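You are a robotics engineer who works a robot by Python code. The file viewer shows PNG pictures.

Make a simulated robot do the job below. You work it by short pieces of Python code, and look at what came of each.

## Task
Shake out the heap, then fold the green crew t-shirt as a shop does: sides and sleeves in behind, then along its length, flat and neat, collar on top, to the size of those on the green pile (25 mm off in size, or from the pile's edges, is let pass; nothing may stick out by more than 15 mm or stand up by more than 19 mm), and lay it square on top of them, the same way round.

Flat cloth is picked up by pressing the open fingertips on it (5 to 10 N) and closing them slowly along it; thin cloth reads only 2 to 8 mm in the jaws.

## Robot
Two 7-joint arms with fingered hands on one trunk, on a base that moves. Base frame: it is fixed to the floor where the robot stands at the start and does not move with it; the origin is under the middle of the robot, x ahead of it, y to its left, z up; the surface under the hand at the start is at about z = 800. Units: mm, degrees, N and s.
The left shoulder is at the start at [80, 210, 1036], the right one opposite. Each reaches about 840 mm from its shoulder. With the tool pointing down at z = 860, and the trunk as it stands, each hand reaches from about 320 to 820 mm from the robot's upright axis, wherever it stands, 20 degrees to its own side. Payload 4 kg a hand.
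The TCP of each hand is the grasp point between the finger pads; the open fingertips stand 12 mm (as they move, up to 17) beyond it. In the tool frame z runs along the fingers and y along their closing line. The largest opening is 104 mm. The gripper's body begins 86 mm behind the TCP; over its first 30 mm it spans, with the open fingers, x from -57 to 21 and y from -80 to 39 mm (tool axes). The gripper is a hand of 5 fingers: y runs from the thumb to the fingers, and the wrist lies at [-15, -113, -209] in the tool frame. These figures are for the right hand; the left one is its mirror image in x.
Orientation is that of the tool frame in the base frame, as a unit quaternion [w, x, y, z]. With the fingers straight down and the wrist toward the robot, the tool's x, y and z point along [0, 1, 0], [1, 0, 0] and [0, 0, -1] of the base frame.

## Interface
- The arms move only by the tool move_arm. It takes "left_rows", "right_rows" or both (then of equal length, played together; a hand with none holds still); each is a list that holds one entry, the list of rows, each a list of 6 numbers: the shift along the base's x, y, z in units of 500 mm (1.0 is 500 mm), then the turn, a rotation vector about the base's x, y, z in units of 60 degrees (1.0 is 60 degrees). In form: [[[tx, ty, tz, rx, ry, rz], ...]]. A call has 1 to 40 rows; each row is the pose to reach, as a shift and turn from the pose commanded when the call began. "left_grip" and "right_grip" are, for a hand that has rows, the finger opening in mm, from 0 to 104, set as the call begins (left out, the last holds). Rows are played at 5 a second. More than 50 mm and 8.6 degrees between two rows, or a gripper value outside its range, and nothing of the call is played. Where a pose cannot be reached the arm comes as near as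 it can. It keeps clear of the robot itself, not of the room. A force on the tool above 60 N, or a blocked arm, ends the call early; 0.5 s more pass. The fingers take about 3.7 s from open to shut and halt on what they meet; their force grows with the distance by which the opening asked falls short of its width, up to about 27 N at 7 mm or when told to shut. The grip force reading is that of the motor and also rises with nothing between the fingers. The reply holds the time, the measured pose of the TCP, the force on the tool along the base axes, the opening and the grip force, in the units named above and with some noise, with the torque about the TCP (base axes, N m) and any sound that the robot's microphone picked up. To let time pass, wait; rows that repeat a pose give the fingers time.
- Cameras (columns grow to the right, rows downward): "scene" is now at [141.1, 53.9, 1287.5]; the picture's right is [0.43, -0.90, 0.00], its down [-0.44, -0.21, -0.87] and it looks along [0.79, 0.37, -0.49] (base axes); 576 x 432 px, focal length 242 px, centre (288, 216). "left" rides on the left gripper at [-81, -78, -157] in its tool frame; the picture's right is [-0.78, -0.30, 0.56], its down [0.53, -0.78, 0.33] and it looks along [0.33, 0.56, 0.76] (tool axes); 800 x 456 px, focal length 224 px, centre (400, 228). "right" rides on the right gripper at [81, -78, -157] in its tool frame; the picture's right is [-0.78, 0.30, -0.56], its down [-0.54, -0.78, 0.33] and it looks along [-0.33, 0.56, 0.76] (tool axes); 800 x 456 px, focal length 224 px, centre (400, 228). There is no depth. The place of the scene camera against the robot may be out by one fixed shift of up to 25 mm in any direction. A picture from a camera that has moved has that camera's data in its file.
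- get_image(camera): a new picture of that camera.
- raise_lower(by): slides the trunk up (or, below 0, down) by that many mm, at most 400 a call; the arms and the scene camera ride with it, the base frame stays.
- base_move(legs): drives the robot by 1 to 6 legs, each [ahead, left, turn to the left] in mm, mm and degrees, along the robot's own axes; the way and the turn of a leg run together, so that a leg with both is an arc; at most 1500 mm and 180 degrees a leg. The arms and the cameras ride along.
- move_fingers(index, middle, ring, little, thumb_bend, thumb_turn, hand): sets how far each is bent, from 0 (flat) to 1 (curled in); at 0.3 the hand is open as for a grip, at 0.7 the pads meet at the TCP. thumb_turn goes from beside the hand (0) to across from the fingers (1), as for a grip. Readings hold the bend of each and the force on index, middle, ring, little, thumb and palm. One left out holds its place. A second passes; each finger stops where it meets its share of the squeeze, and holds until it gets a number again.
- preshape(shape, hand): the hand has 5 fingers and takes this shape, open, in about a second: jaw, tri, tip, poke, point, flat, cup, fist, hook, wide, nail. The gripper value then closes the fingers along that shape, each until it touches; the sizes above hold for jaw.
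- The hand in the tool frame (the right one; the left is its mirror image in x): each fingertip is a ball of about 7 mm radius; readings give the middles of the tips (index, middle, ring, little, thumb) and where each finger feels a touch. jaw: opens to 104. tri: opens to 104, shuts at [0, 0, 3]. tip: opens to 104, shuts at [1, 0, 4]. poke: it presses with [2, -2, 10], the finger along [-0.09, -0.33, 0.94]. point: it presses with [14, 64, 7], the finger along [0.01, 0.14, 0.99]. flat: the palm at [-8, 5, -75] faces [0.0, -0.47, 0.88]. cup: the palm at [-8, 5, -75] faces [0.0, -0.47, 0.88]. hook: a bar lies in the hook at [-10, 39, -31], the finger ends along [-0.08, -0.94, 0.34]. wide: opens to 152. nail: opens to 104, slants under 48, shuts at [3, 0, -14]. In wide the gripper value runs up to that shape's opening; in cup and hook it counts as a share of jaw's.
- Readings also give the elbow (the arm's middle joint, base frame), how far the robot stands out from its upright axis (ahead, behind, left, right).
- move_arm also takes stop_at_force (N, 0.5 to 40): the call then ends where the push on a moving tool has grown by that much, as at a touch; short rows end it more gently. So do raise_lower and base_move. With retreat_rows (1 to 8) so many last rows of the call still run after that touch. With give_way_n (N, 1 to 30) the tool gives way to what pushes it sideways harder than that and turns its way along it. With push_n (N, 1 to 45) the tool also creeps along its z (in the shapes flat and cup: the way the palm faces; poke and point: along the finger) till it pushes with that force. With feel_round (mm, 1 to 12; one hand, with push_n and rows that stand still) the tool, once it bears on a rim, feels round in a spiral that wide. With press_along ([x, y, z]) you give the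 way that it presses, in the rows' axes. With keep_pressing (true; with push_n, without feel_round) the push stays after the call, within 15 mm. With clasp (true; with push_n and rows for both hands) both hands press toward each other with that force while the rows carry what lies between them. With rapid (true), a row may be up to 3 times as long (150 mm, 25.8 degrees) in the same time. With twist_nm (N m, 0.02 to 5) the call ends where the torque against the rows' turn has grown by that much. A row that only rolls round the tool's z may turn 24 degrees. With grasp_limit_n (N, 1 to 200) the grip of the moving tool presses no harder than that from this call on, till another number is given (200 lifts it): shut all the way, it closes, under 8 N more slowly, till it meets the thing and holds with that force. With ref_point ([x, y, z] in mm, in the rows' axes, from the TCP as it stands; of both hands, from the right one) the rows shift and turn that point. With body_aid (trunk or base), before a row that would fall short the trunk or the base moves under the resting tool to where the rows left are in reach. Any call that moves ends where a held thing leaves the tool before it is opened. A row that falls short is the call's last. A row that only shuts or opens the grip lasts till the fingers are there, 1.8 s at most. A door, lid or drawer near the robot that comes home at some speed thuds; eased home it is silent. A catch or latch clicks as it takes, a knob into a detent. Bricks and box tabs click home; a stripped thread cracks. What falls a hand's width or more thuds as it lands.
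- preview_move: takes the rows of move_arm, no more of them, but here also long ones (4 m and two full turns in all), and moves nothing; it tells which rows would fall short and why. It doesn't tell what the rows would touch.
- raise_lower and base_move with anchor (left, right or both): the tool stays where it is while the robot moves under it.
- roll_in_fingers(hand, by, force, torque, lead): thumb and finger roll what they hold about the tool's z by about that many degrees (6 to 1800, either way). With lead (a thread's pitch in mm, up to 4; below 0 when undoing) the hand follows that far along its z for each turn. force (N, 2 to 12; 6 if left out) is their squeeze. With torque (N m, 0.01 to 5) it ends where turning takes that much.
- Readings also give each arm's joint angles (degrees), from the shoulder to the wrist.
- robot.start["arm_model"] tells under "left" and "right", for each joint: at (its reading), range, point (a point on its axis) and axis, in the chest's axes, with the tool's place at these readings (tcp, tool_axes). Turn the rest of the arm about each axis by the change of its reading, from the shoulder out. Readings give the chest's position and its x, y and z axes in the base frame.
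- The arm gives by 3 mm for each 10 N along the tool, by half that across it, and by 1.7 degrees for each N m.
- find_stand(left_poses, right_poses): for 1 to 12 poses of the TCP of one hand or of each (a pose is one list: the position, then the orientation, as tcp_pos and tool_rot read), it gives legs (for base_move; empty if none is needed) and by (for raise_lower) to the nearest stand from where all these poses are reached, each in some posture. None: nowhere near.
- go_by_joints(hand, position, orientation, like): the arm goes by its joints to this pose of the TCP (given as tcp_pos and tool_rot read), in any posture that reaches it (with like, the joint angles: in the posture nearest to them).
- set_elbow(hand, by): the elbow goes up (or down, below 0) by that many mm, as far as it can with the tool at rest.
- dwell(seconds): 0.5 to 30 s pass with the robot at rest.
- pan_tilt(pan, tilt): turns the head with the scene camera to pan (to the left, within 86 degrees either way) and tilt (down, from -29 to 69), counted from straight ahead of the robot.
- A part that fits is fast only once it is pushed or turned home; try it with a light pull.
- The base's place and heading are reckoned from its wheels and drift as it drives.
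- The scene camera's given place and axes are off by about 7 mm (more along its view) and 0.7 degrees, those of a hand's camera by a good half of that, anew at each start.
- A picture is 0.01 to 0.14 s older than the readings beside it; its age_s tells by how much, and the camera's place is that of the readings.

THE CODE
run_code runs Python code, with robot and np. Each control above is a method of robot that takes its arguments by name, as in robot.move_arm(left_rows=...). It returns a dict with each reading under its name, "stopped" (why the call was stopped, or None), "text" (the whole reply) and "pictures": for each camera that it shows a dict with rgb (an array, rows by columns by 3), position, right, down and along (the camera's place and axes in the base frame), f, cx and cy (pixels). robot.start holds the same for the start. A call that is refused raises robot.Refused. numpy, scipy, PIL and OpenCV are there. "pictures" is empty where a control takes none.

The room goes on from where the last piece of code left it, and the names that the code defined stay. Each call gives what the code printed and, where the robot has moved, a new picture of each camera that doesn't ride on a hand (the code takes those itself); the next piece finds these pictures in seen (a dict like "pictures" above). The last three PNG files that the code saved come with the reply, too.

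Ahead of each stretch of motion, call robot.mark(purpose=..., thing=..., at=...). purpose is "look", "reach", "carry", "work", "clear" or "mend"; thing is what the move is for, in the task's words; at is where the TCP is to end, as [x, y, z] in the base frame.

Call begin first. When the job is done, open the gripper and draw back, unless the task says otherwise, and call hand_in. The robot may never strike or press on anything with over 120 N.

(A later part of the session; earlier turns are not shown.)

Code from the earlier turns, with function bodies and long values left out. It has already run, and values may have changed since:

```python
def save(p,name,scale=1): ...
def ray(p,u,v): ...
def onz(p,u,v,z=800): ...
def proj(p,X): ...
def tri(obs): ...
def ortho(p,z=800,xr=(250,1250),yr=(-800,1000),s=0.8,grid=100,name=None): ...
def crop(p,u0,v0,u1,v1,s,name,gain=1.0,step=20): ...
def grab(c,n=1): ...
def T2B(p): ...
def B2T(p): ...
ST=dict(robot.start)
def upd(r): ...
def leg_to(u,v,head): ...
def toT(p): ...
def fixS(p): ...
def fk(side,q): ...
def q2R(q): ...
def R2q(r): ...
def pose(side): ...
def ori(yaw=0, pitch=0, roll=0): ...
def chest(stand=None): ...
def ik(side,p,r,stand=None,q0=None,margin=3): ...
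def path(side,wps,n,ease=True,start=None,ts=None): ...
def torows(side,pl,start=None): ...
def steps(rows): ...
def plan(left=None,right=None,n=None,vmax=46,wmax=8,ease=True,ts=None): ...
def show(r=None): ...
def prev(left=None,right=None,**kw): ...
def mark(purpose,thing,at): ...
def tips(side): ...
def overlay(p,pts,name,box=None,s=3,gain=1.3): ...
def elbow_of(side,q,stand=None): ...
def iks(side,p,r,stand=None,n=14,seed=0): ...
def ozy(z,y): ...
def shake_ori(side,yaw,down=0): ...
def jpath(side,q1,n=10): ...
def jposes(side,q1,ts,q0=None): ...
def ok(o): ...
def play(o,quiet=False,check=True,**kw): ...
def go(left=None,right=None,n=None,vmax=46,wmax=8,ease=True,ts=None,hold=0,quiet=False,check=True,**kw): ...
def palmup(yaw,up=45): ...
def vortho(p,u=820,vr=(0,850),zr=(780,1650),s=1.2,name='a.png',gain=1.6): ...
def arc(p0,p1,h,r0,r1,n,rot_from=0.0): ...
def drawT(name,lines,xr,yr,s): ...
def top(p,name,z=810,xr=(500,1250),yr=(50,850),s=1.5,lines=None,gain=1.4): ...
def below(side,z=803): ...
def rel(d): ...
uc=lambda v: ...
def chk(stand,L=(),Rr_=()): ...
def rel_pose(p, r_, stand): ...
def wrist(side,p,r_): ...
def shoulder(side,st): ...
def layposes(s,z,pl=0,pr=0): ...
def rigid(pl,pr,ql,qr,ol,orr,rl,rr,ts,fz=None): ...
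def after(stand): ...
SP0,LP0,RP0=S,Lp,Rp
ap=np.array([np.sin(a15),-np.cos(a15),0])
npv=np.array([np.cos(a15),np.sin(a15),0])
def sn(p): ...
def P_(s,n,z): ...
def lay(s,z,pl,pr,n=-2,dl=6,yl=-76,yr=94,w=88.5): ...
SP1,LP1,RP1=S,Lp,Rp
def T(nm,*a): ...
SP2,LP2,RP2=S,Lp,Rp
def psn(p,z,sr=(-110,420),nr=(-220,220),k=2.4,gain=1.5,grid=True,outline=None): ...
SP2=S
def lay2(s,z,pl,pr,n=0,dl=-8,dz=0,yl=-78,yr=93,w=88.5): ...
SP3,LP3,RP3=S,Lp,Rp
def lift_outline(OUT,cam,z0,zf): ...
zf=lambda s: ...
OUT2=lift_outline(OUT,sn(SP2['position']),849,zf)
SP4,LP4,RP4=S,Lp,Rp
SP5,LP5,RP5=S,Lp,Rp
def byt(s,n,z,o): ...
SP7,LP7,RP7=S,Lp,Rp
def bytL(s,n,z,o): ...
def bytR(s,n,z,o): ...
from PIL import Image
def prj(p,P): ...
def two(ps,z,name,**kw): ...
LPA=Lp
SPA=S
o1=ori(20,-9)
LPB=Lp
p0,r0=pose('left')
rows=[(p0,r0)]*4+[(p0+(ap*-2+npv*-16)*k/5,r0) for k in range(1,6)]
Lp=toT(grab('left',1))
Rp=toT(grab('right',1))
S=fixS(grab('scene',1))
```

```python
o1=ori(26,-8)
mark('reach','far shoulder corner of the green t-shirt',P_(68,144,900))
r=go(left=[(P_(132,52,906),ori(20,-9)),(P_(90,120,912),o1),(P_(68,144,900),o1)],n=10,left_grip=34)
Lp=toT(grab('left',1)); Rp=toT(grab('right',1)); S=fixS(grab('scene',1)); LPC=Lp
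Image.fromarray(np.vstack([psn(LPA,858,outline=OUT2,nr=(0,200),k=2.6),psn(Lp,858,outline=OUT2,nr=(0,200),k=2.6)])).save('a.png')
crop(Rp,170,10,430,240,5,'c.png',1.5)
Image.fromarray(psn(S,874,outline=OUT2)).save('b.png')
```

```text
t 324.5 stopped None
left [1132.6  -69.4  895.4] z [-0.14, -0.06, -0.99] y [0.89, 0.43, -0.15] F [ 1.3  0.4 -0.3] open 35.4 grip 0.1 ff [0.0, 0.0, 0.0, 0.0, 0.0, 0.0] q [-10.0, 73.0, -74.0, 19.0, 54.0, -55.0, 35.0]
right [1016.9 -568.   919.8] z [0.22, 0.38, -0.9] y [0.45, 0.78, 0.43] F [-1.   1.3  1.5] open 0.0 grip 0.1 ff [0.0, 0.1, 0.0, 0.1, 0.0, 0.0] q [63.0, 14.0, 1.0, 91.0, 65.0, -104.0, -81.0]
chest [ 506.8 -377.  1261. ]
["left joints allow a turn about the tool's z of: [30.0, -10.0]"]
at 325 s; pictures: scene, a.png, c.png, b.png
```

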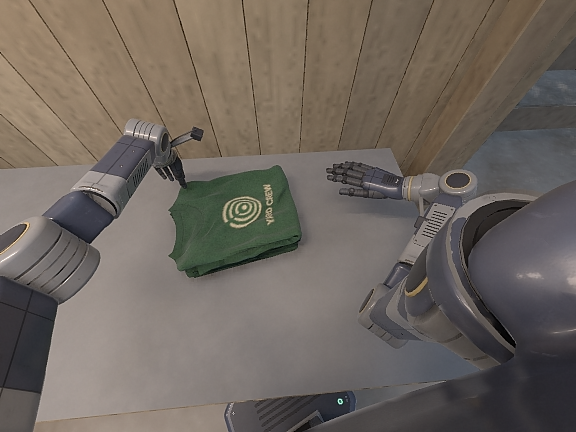

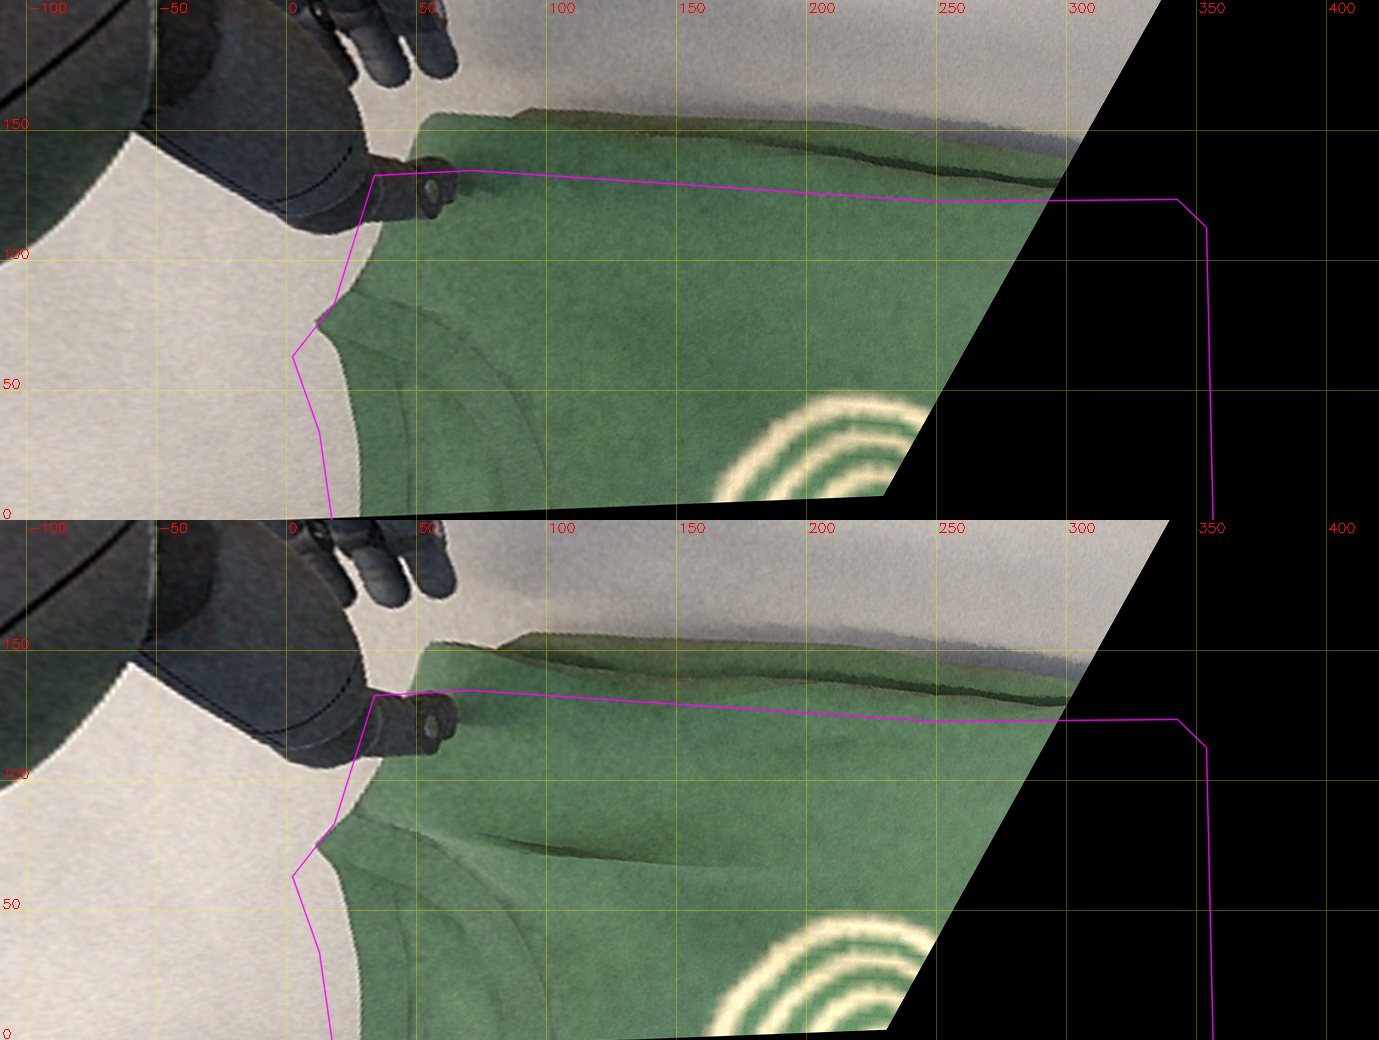

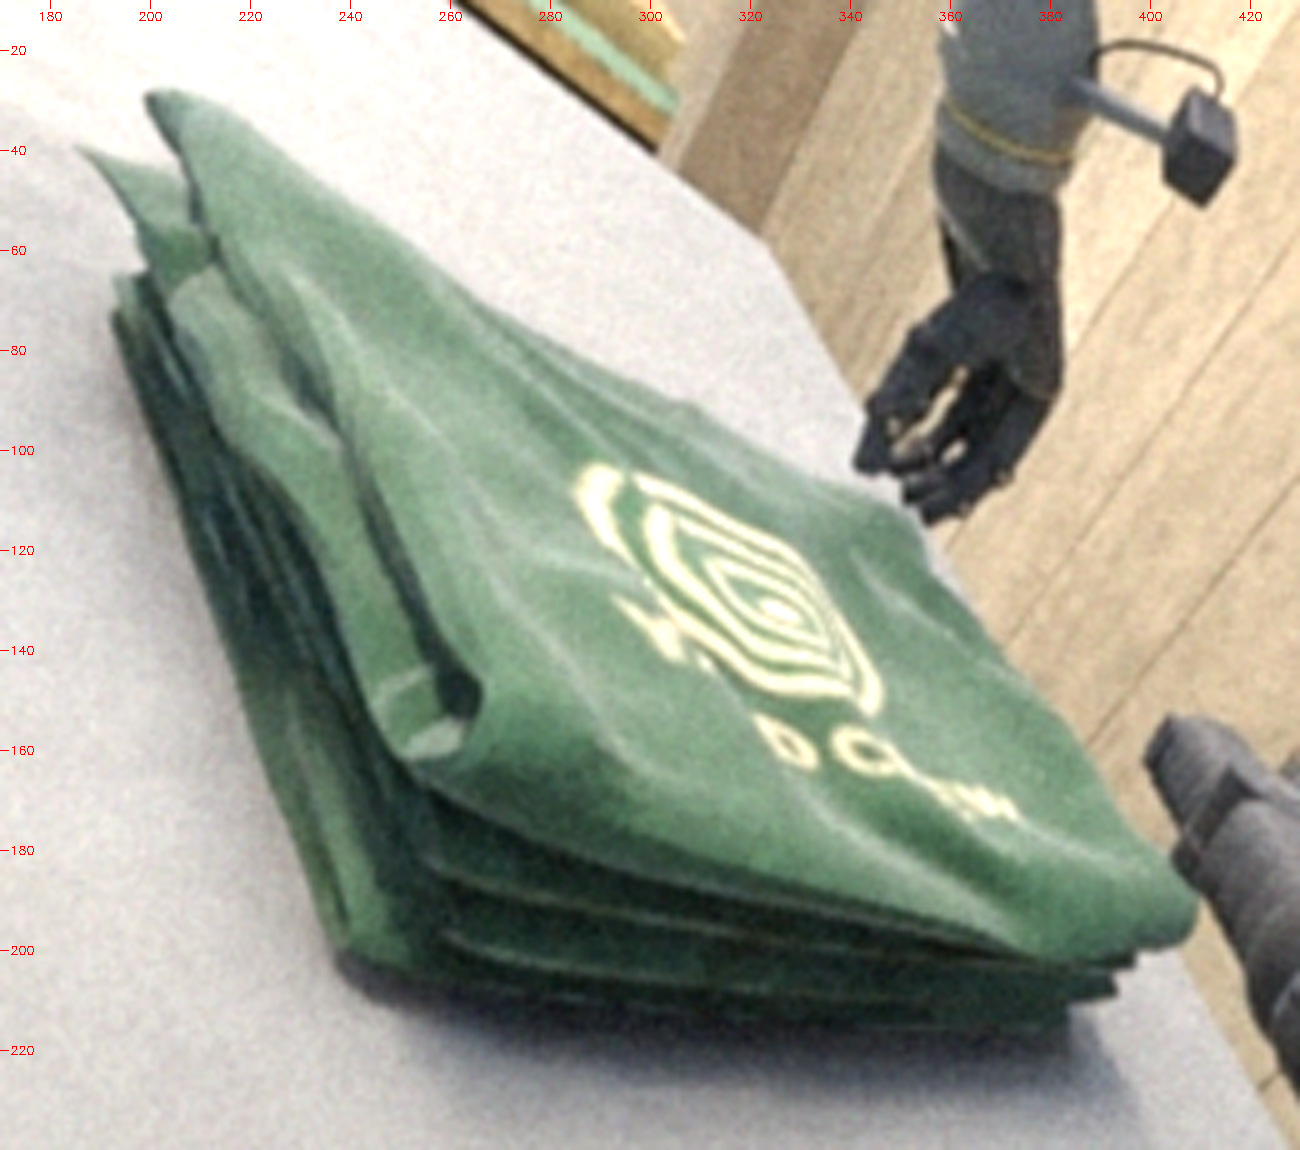

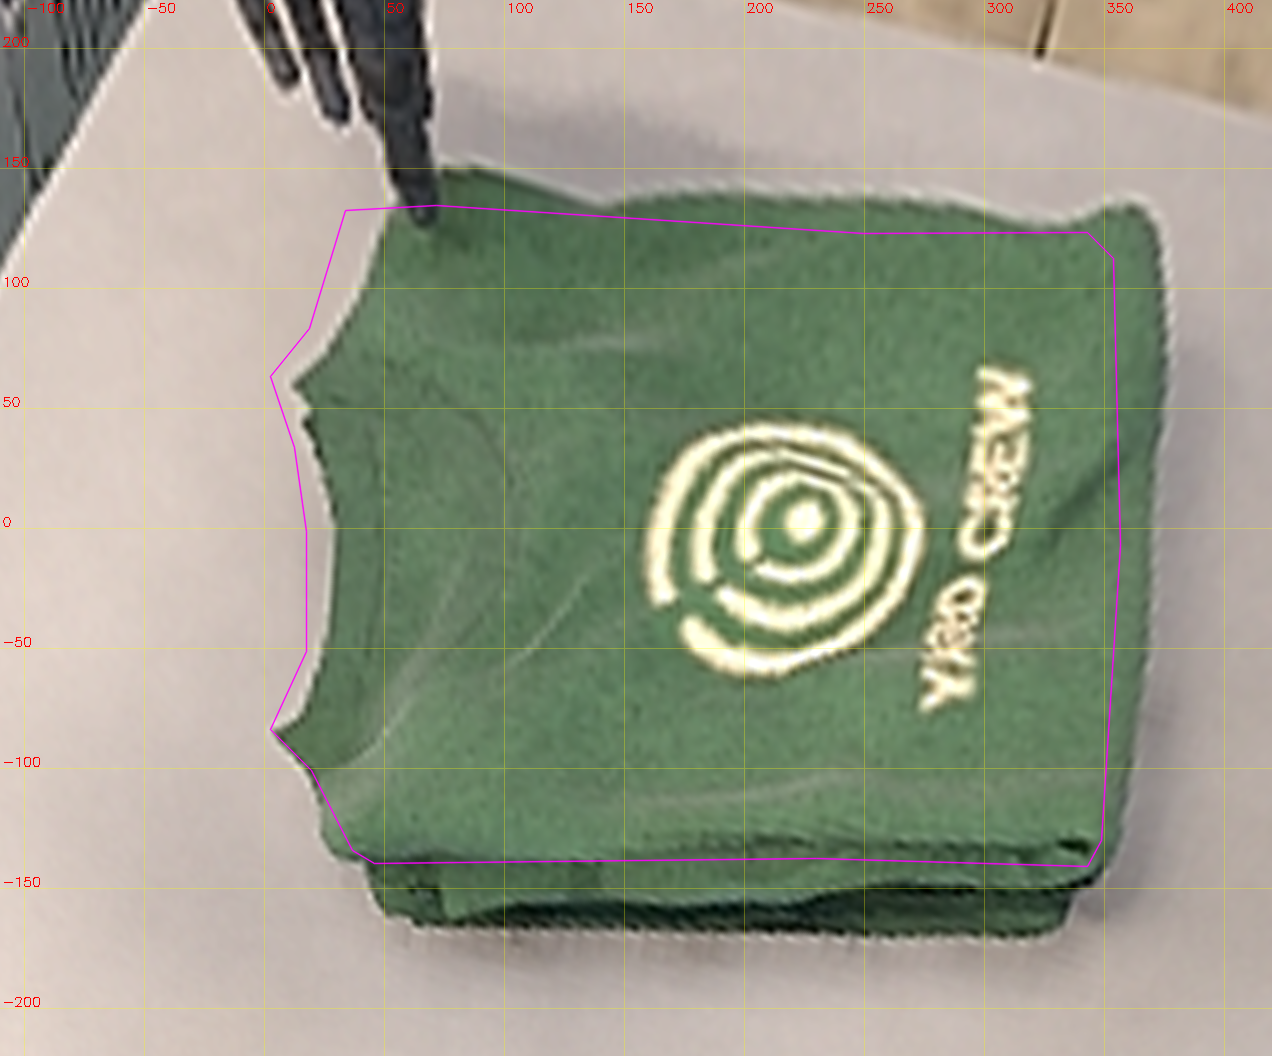

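```python
mark('mend','far edge of the hem half of the green t-shirt',P_(120,150,890))
r=upd(robot.preshape(shape='hook',hand='left')); show(r)
print(np.array(ST['left_fingertips']), ST['left_bend'])
print(np.array([sn(t) for t in tips('left')]))
Lp=toT(grab('left',1)); Rp=toT(grab('right',1))
crop(Lp,280,120,540,340,4,'a.png',1.6)
crop(Rp,280,20,430,180,6,'b.png',1.5)
```

```text
t 326.1 stopped None
left [1132.6  -69.3  895.5] z [-0.14, -0.06, -0.99] y [0.89, 0.43, -0.15] F [ 1.2  0.5 -0.3] open 40.0 grip 0.0 ff [0.0, 0.1, 0.0, 0.0, 0.0, 0.0] q [-10.0, 74.0, -74.0, 19.0, 54.0, -55.0, 35.0]
right [1016.9 -567.9  919.8] z [0.22, 0.38, -0.9] y [0.45, 0.78, 0.43] F [-0.9  1.3  1.4] open 0.0 grip 0.0 ff [0.0, 0.0, 0.0, 0.0, 0.1, 0.1] q [63.0, 14.0, 1.0, 91.0, 65.0, -104.0, -81.0]
chest [ 506.8 -377.  1261. ]
[[ -8.4  34.6 -14.8]
 [ 10.6  39.9  -7.3]
 [ 28.1  31.9 -14.8]
 [ 46.6  22.3 -28.4]
 [-49.7  49.6 -41.8]] [0.57, 0.49, 0.57, 0.64, 0.77, 0.16]
[[ 69.6 178.2 904.8]
 [ 50.1 178.7 896.6]
 [ 34.2 168.8 905.3]
 [ 17.5 158.1 920.3]
 [106.7 204.5 929. ]]
at 326 s; pictures: scene, a.png, b.png
```

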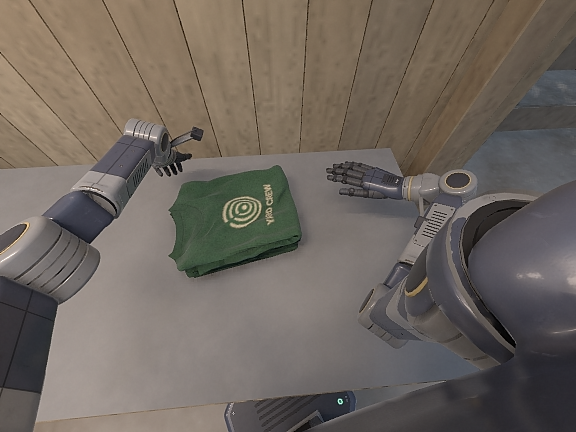

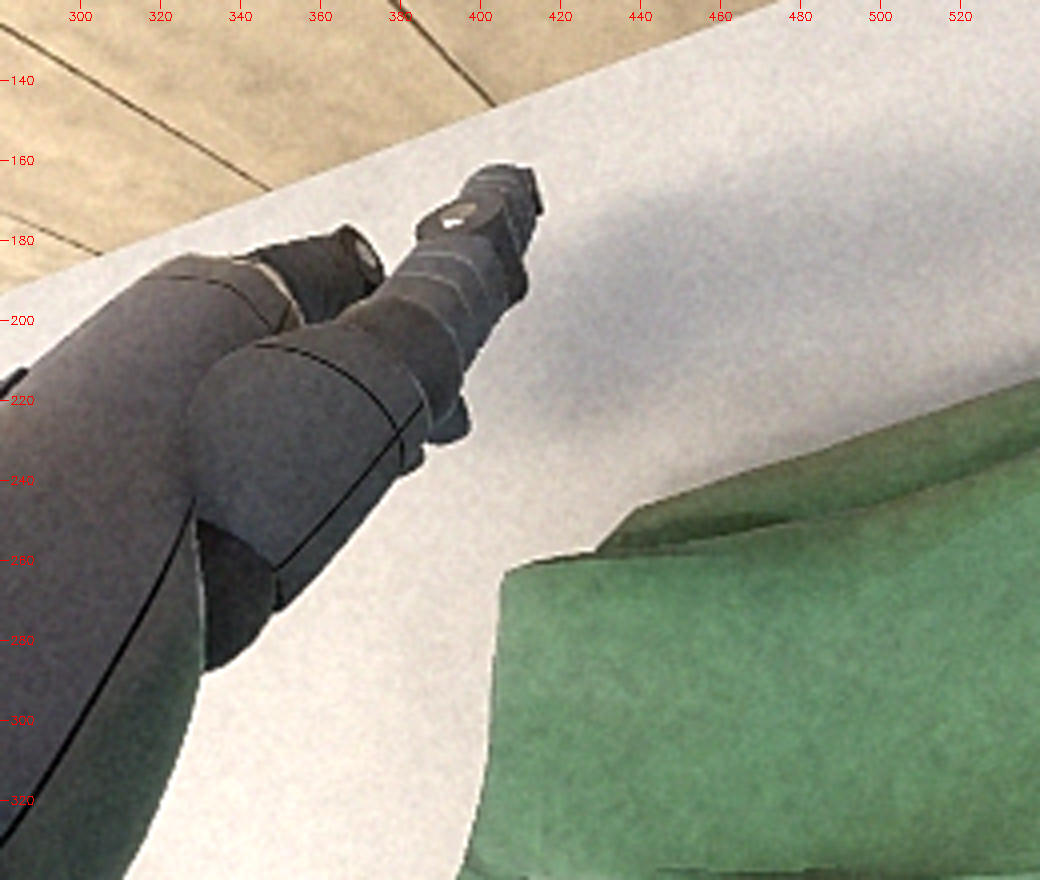

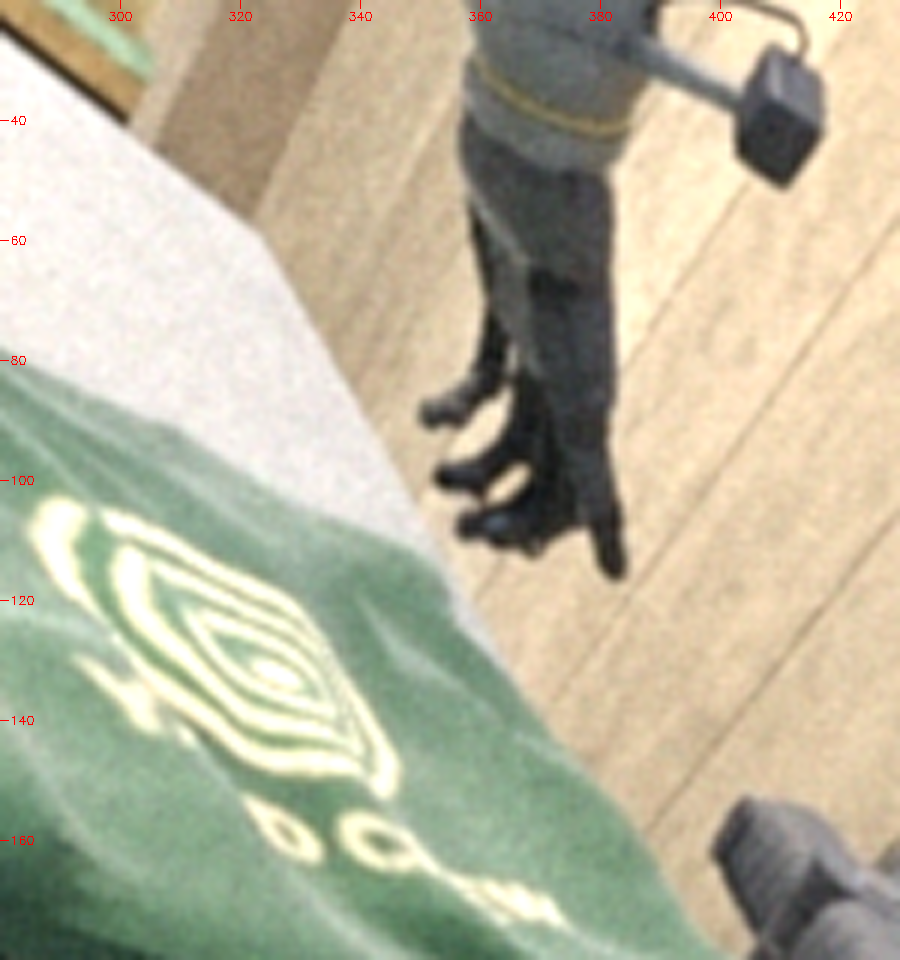

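```python
r=robot.get_image(camera='left'); print([k for k in r]); print(r['text'][:1500])
```

```text
['stopped', 'text', 'taken', 'pictures']
taken
at 326 s; pictures: none, as the robot has not moved
```

```python
r=upd(robot.move_fingers(index=0.47,ring=0.47,little=0.5,hand='left')); show(r)
print(np.array(ST['left_fingertips']), ST['left_bend'])
print(np.array([sn(t) for t in tips('left')]))
Rp=toT(grab('right',1))
crop(Rp,280,20,430,180,6,'b.png',1.5)
```

```text
t 327.4 stopped None
left [1132.6  -69.3  895.5] z [-0.14, -0.06, -0.99] y [0.89, 0.43, -0.15] F [ 1.2  0.5 -0.2] open 48.8 grip 0.1 ff [0.0, 0.1, 0.0, 0.0, 0.0, 0.0] q [-10.0, 74.0, -74.0, 19.0, 54.0, -55.0, 35.0]
right [1016.9 -567.9  919.8] z [0.22, 0.38, -0.9] y [0.45, 0.78, 0.43] F [-0.9  1.3  1.5] open 0.0 grip 0.1 ff [0.0, 0.0, 0.0, 0.0, 0.0, 0.0] q [63.0, 14.0, 1.0, 91.0, 65.0, -104.0, -81.0]
chest [ 506.8 -377.  1261. ]
[[ -5.2  20.   -4.9]
 [  9.7  37.2 -11. ]
 [ 27.7  28.8  -3.8]
 [ 46.   14.7 -19.5]
 [-49.7  49.6 -41.8]] [0.67, 0.53, 0.55, 0.7, 0.77, 0.13]
[[ 69.4 161.9 897.3]
 [ 51.4 176.8 900.8]
 [ 35.4 164.2 895. ]
 [ 19.7 149.4 912.7]
 [106.7 204.4 929.2]]
at 327 s; pictures: scene, b.png
```

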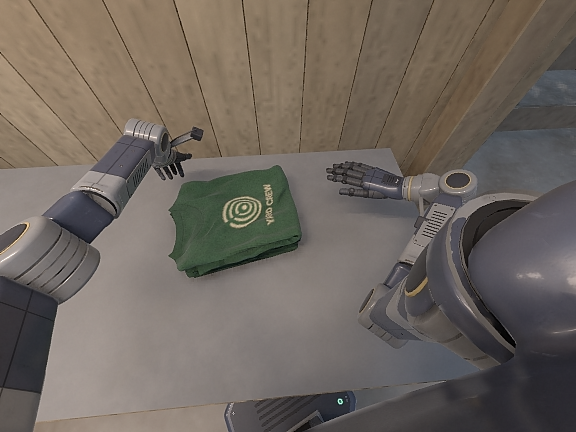

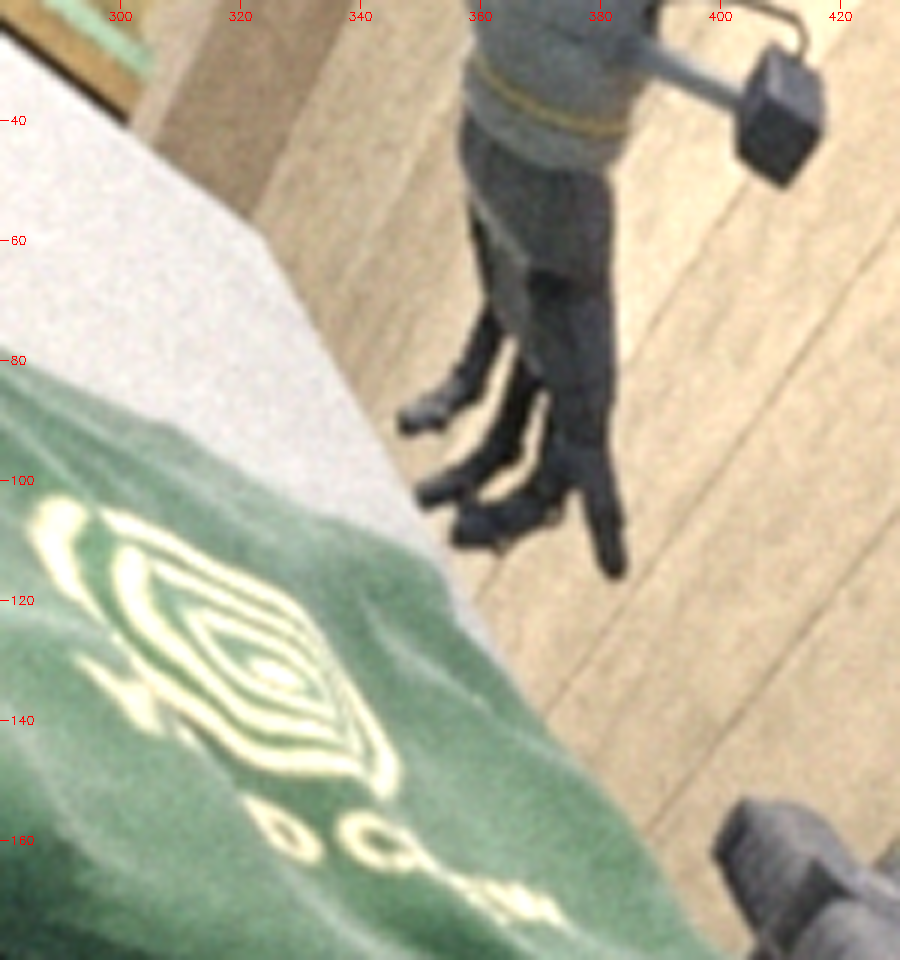

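```python
oh=ori(20,3)
TH=np.array([10.,36,-12])
def byh(s,n,z,o): return (P_(s,n,z)-o.apply(TH),o)
print(ok(plan(left=[byh(122,160,890,oh),byh(122,152,866,oh),byh(122,105,867,oh)],n=12)))
mark('mend','far edge of the hem half of the green t-shirt',byh(122,160,890,oh)[0])
r=go(left=[byh(90,170,912,ori(24,0)),byh(122,162,896,oh)],n=10,left_grip=104)
print(np.array(ST['left_fingertips']), ST['left_bend'], ST['left_shape'])
print(np.array([sn(t) for t in tips('left')]))
Lp=toT(grab('left',1)); Rp=toT(grab('right',1))
crop(Lp,280,120,600,340,4,'a.png',1.6)
crop(Rp,280,20,430,180,6,'b.png',1.5)
```

```text
(True, 'every row is in reach')
t 330.1 stopped None
left [1137.  -137.2  882. ] z [0.04, 0.01, -1.0] y [0.94, 0.34, 0.04] F [ 0.7  0.7 -0.4] open 40.0 grip 0.0 ff [0.0, 0.1, 0.1, 0.0, 0.1, 0.0] q [-7.0, 68.0, -83.0, 37.0, 39.0, -49.0, 56.0]
right [1016.9 -567.9  919.7] z [0.22, 0.38, -0.9] y [0.45, 0.78, 0.43] F [-0.6  1.2  1.6] open 0.0 grip 0.1 ff [0.1, 0.1, 0.0, 0.0, 0.1, 0.1] q [63.0, 14.0, 1.0, 90.0, 65.0, -104.0, -81.0]
chest [ 506.7 -377.2 1261.5]
["left joints allow a turn about the tool's z of: [60.0, -40.0]"]
[[ -8.   33.4 -15.6]
 [  9.7  37.2 -11. ]
 [ 27.8  30.4 -15.4]
 [ 47.6  21.2 -29.7]
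 [-49.7  49.6 -41.8]] [0.59, 0.53, 0.58, 0.67, 0.77, 0.13] hook
[[139.8 160.7 899.1]
 [121.8 163.1 894.6]
 [104.4 154.5 898.6]
 [ 85.5 143.  912.4]
 [179.9 179.3 926.2]]
at 330 s; pictures: scene, a.png, b.png
```

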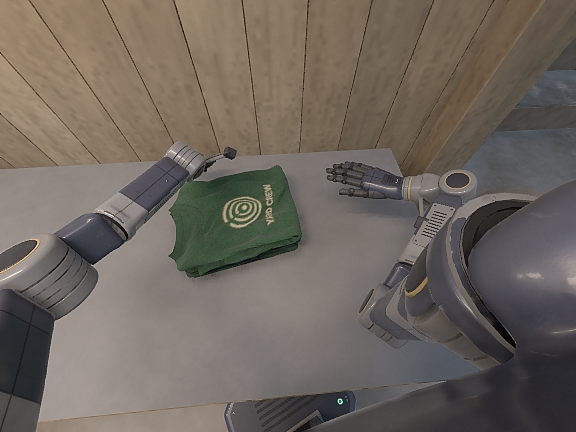

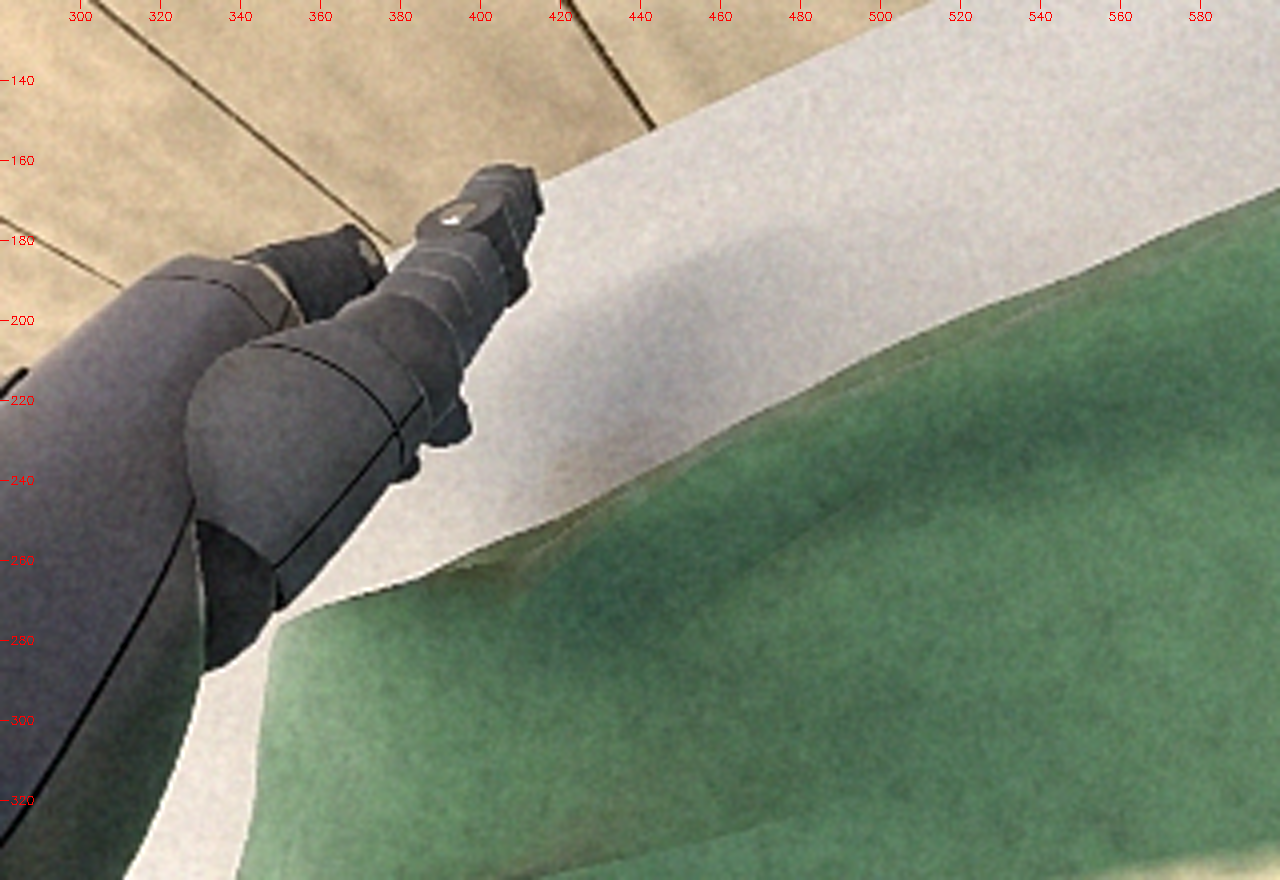

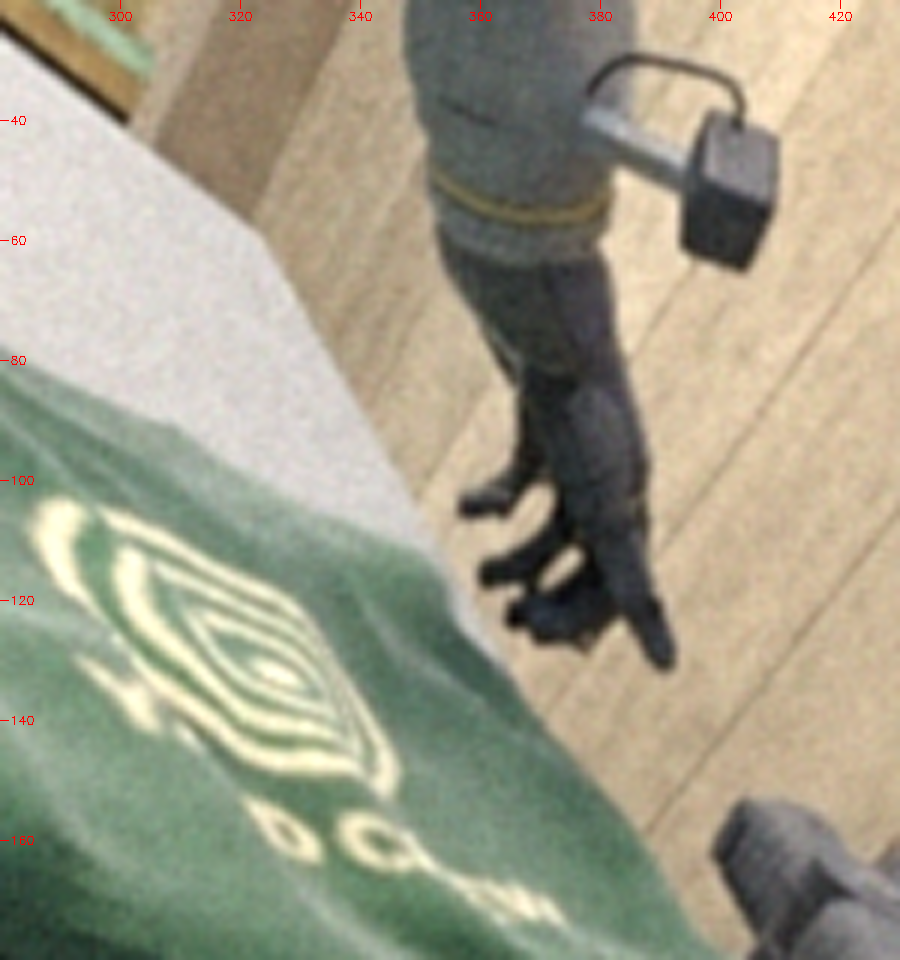

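```python
TH=np.array([9.7,37.2,-11]); oh=ori(13,4)
mark('mend','far flap of the hem half of the green t-shirt, drawn in',byh(126,128,867.5,oh)[0])
r=go(left=[byh(125,163,878,ori(15,4)),byh(126,157,865,oh),byh(126,146,864.5,oh),byh(126,137,867,oh),byh(126,128,867.5,oh)],n=10,hold=1)
print(np.array([sn(t) for t in tips('left')]), ST.get('left_touch'))
Lp=toT(grab('left',1)); Rp=toT(grab('right',1)); S=fixS(grab('scene',1))
crop(Lp,300,120,620,340,4,'a.png',1.8)
crop(Rp,280,40,430,200,6,'b.png',1.5)
```

```text
t 332.7 stopped None
left [1102.4 -145.3  854.5] z [0.07, 0.02, -1.0] y [0.97, 0.23, 0.07] F [3.6 2.  1.2] open 40.0 grip 0.0 ff [0.0, 0.0, 0.0, 0.0, 0.0, 0.0] q [1.0, 64.0, -88.0, 50.0, 32.0, -47.0, 57.0]
right [1017.  -567.9  919.8] z [0.22, 0.38, -0.9] y [0.45, 0.78, 0.43] F [-0.6  1.4  1.8] open 0.0 grip 0.2 ff [0.0, 0.0, 0.0, 0.1, 0.0, 0.1] q [63.0, 14.0, 1.0, 90.0, 65.0, -104.0, -81.0]
chest [ 506.8 -376.8 1261.1]
["left joints allow a turn about the tool's z of: [30.0, -60.0]"]
[[142.8 123.8 872.5]
 [125.5 129.8 867.1]
 [106.9 122.  872.3]
 [ 86.9 112.4 886. ]
 [185.2 136.6 899.5]] [None, None, None, None, [-4.0, -27.6, 12.0]]
at 333 s; pictures: scene, a.png, b.png
```

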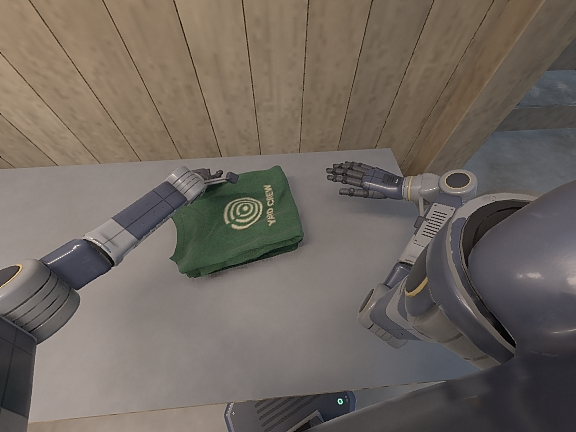

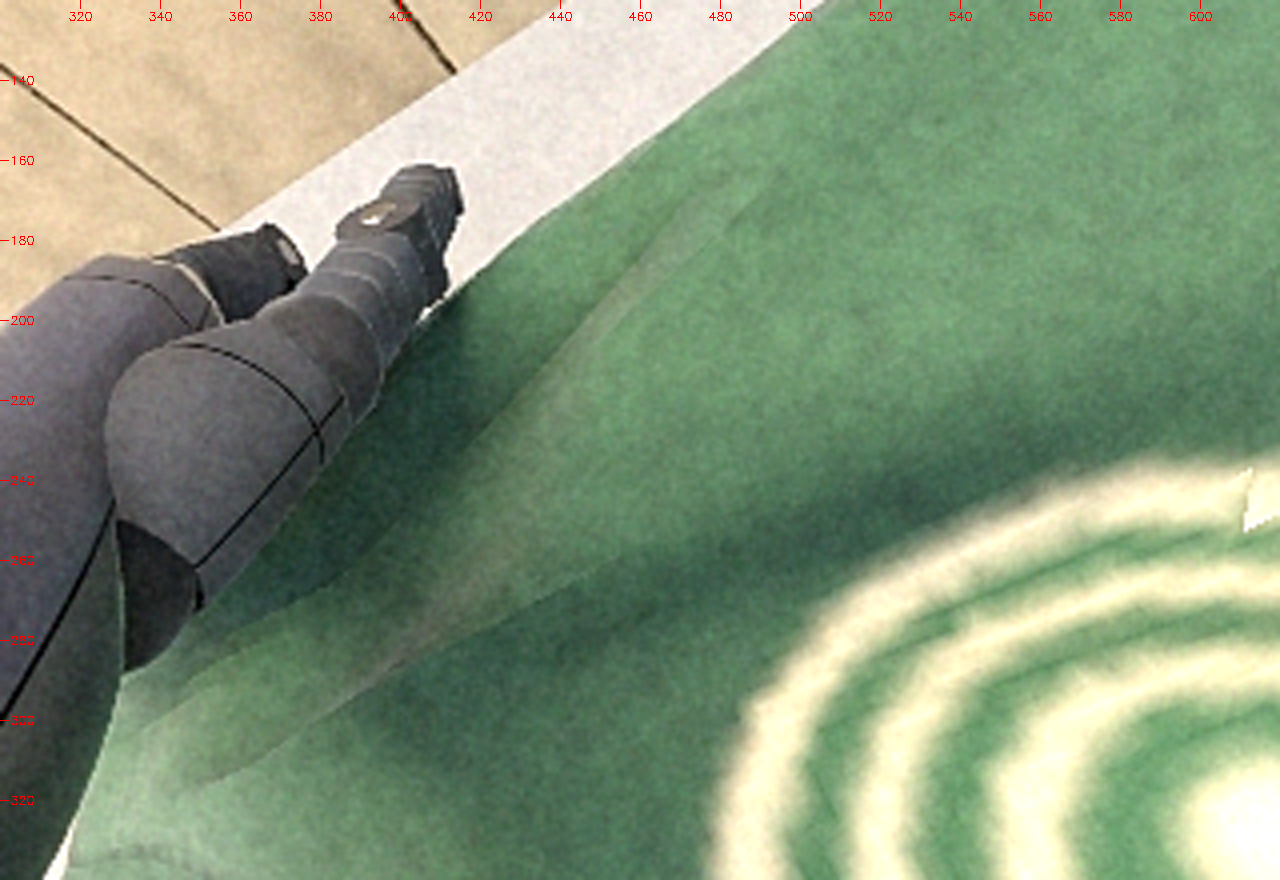

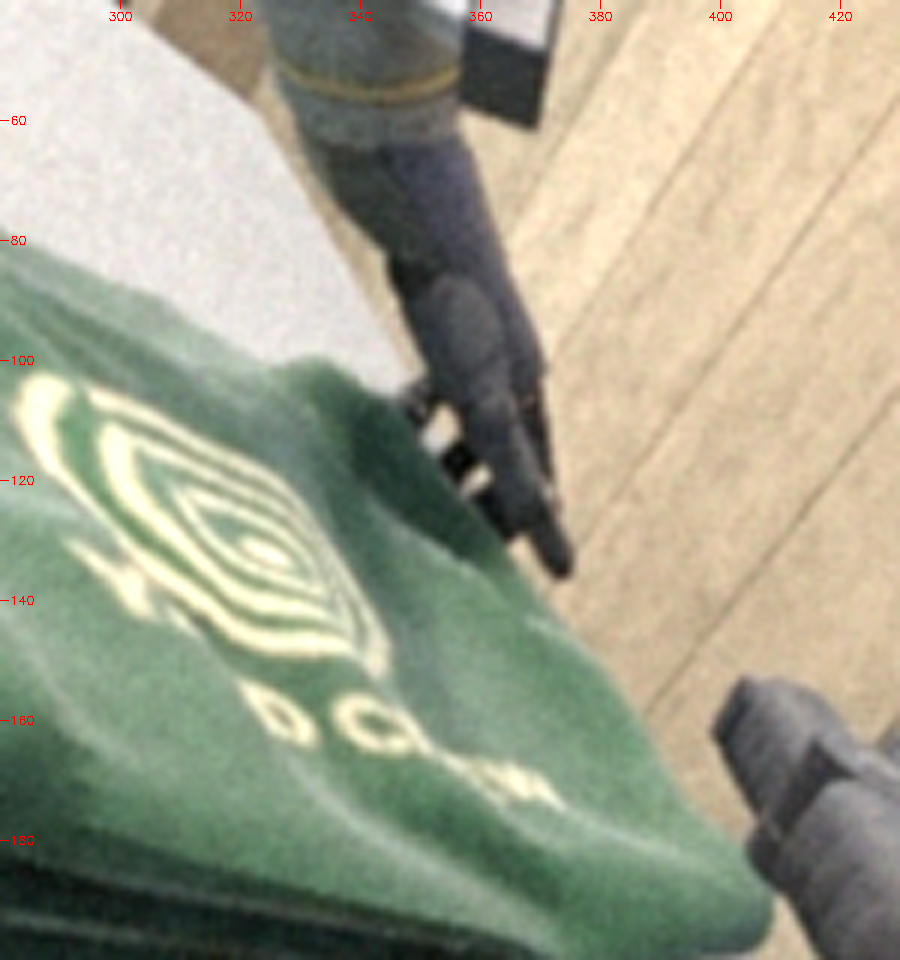

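```python
mark('mend','far flap of the hem half of the green t-shirt, drawn in',byh(126,102,867,oh)[0])
p0,r0=pose('left')
rows=[(p0+npv*-2,r0),(p0+npv*-4,r0)]+[(p0+npv*(-4-24*k/6),r0) for k in range(1,7)]
r=play({'left_rows':[torows('left',rows)]},push_n=7,press_along=[0,0,-1])
print(np.array([sn(t) for t in tips('left')]), ST.get('left_touch'))
Lp=toT(grab('left',1)); Rp=toT(grab('right',1)); S=fixS(grab('scene',1))
Image.fromarray(Lp['rgb']).resize((1600,912),Image.LANCZOS).save('a.png')
crop(Rp,170,10,430,240,5,'b.png',1.5)
```

```text
t 334.8 stopped None
left [1078.1 -152.2  852.9] z [0.08, 0.02, -1.0] y [0.97, 0.22, 0.08] F [8.1 4.  8.6] open 40.0 grip 0.1 ff [0.0, 0.0, 0.0, 0.0, 0.1, 0.1] q [5.0, 61.0, -89.0, 58.0, 27.0, -50.0, 62.0]
right [1016.8 -567.9  919.9] z [0.22, 0.38, -0.9] y [0.45, 0.78, 0.43] F [-0.8  1.2  1.7] open 0.0 grip 0.1 ff [0.0, 0.0, 0.0, 0.0, 0.0, 0.1] q [63.0, 14.0, 1.0, 90.0, 65.0, -104.0, -81.0]
chest [ 506.3 -377.  1261.1]
["left joints allow a turn about the tool's z of: [30.0, -70.0]"]
[[143.7  98.1 872.8]
 [125.7 102.8 866.2]
 [107.3  96.6 871. ]
 [ 87.2  86.9 884.5]
 [185.5 110.8 898.5]] [None, None, None, None, [-4.0, -27.6, 12.0]]
at 335 s; pictures: scene, a.png, b.png
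```

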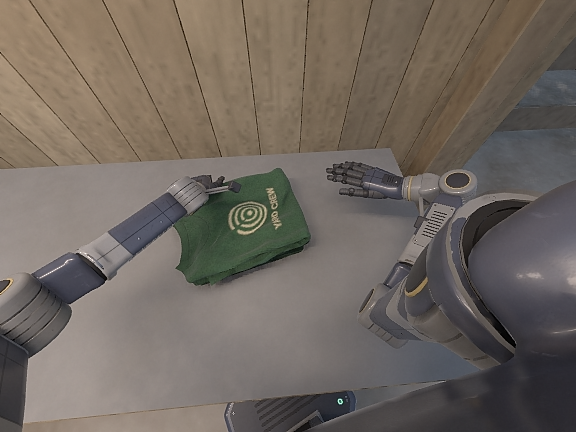

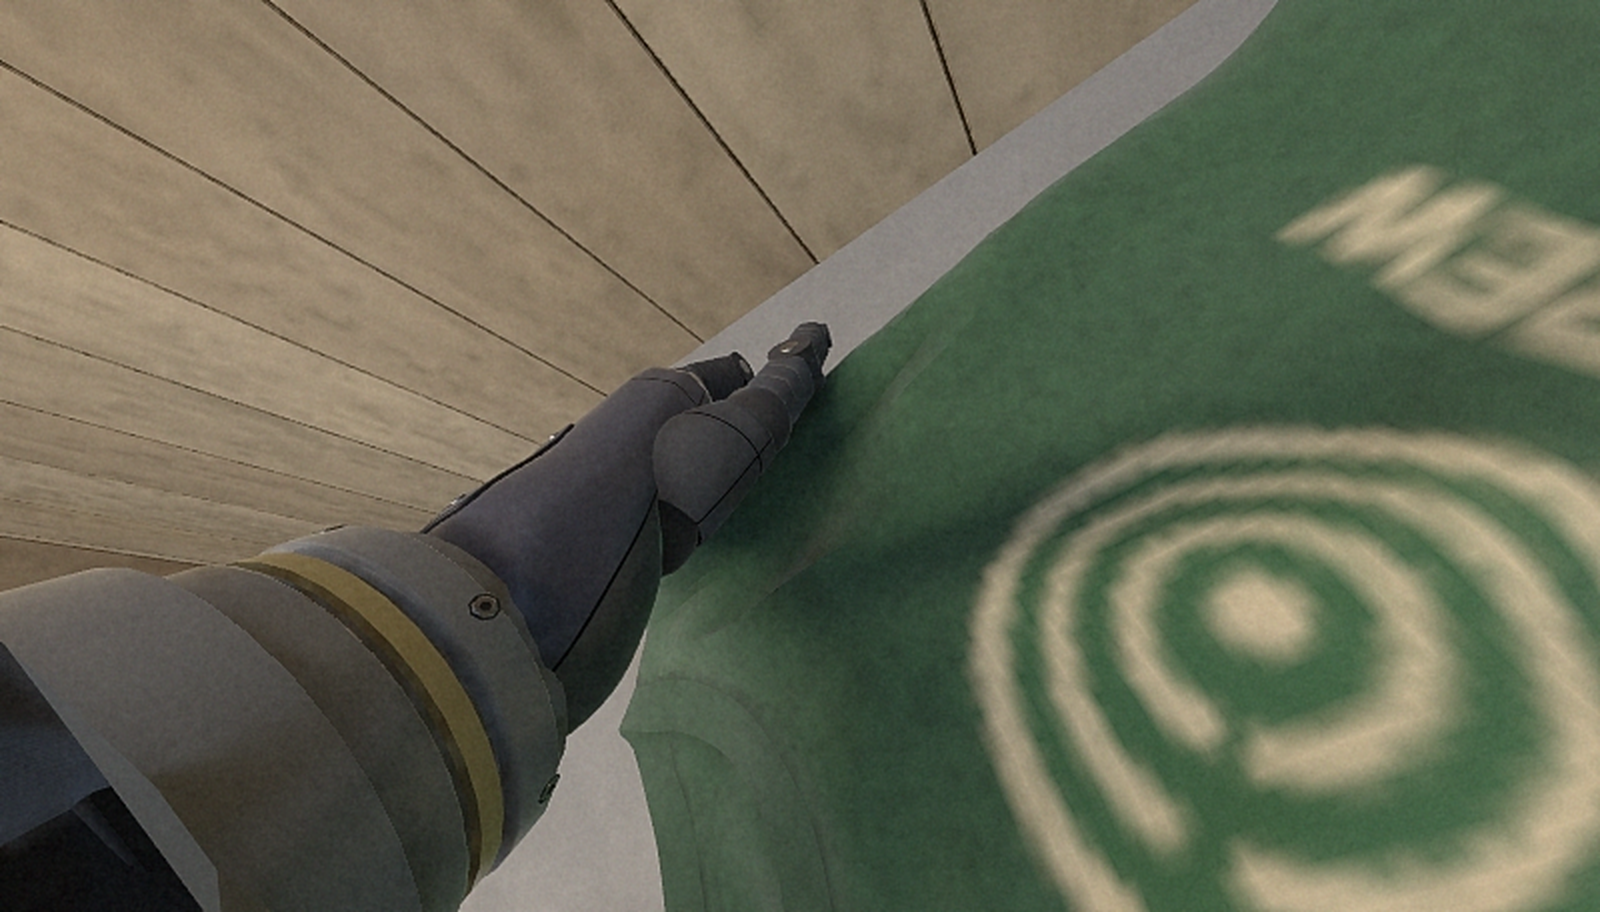

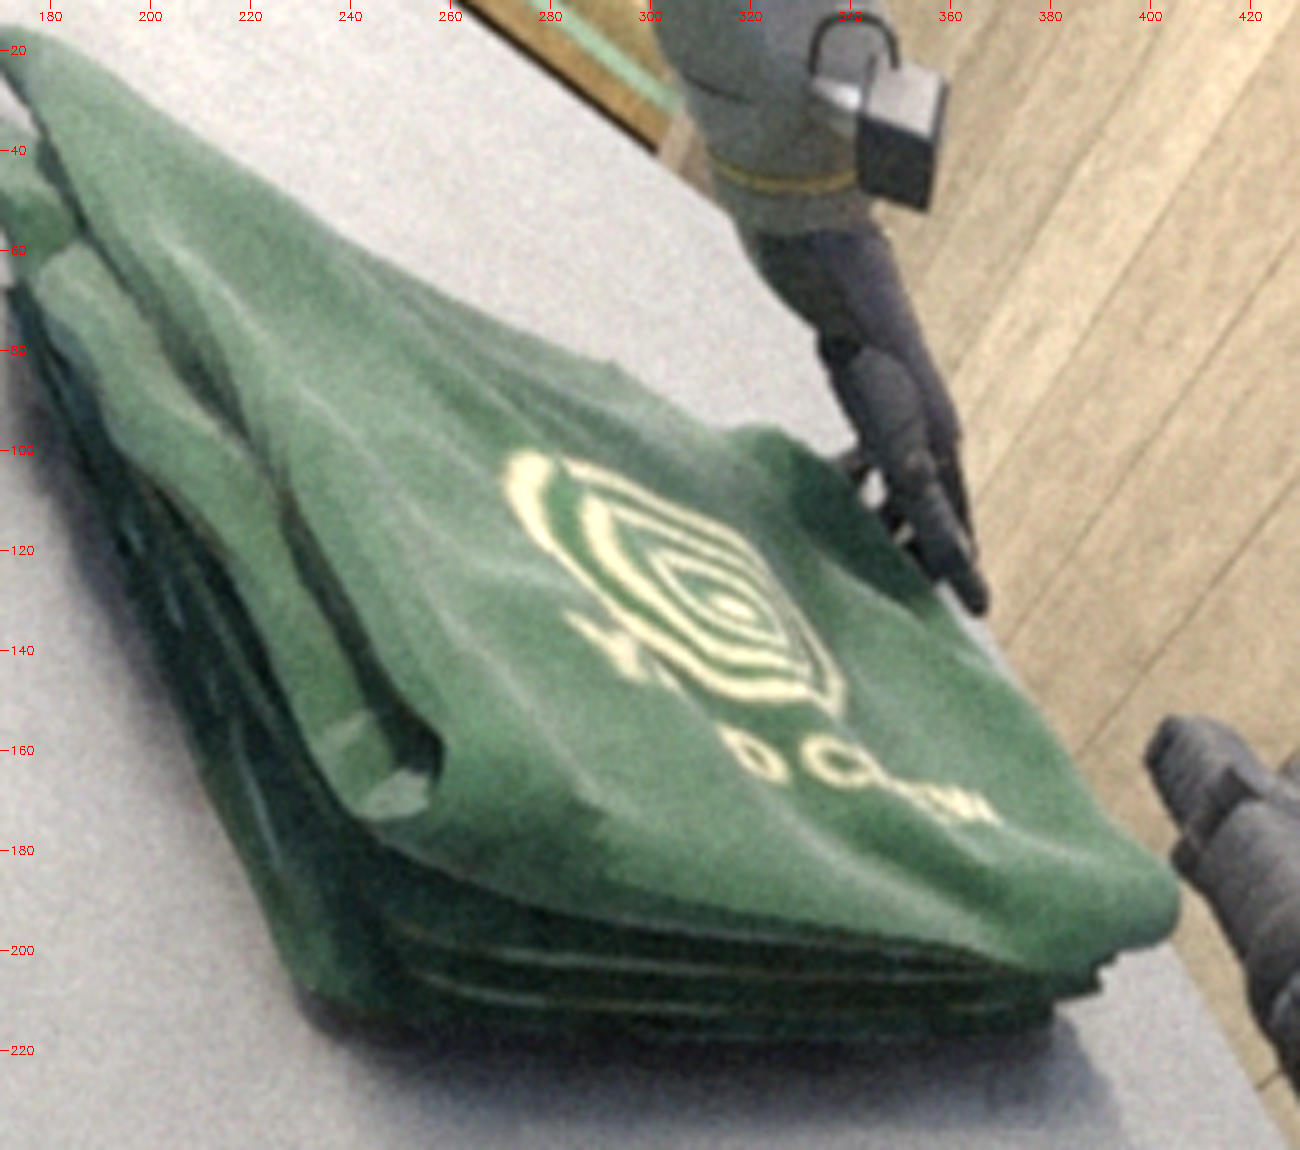

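```python
SPD=S; RPD=Rp
Image.fromarray(psn(S,874,outline=OUT2)).save('a.png')
Image.fromarray(np.vstack([psn(SPA,800,nr=(-220,0),k=2.4,gain=2),psn(S,800,nr=(-220,0),k=2.4,gain=2)])).save('b.png')
```

```text
at 335 s; pictures: a.png, b.png
```

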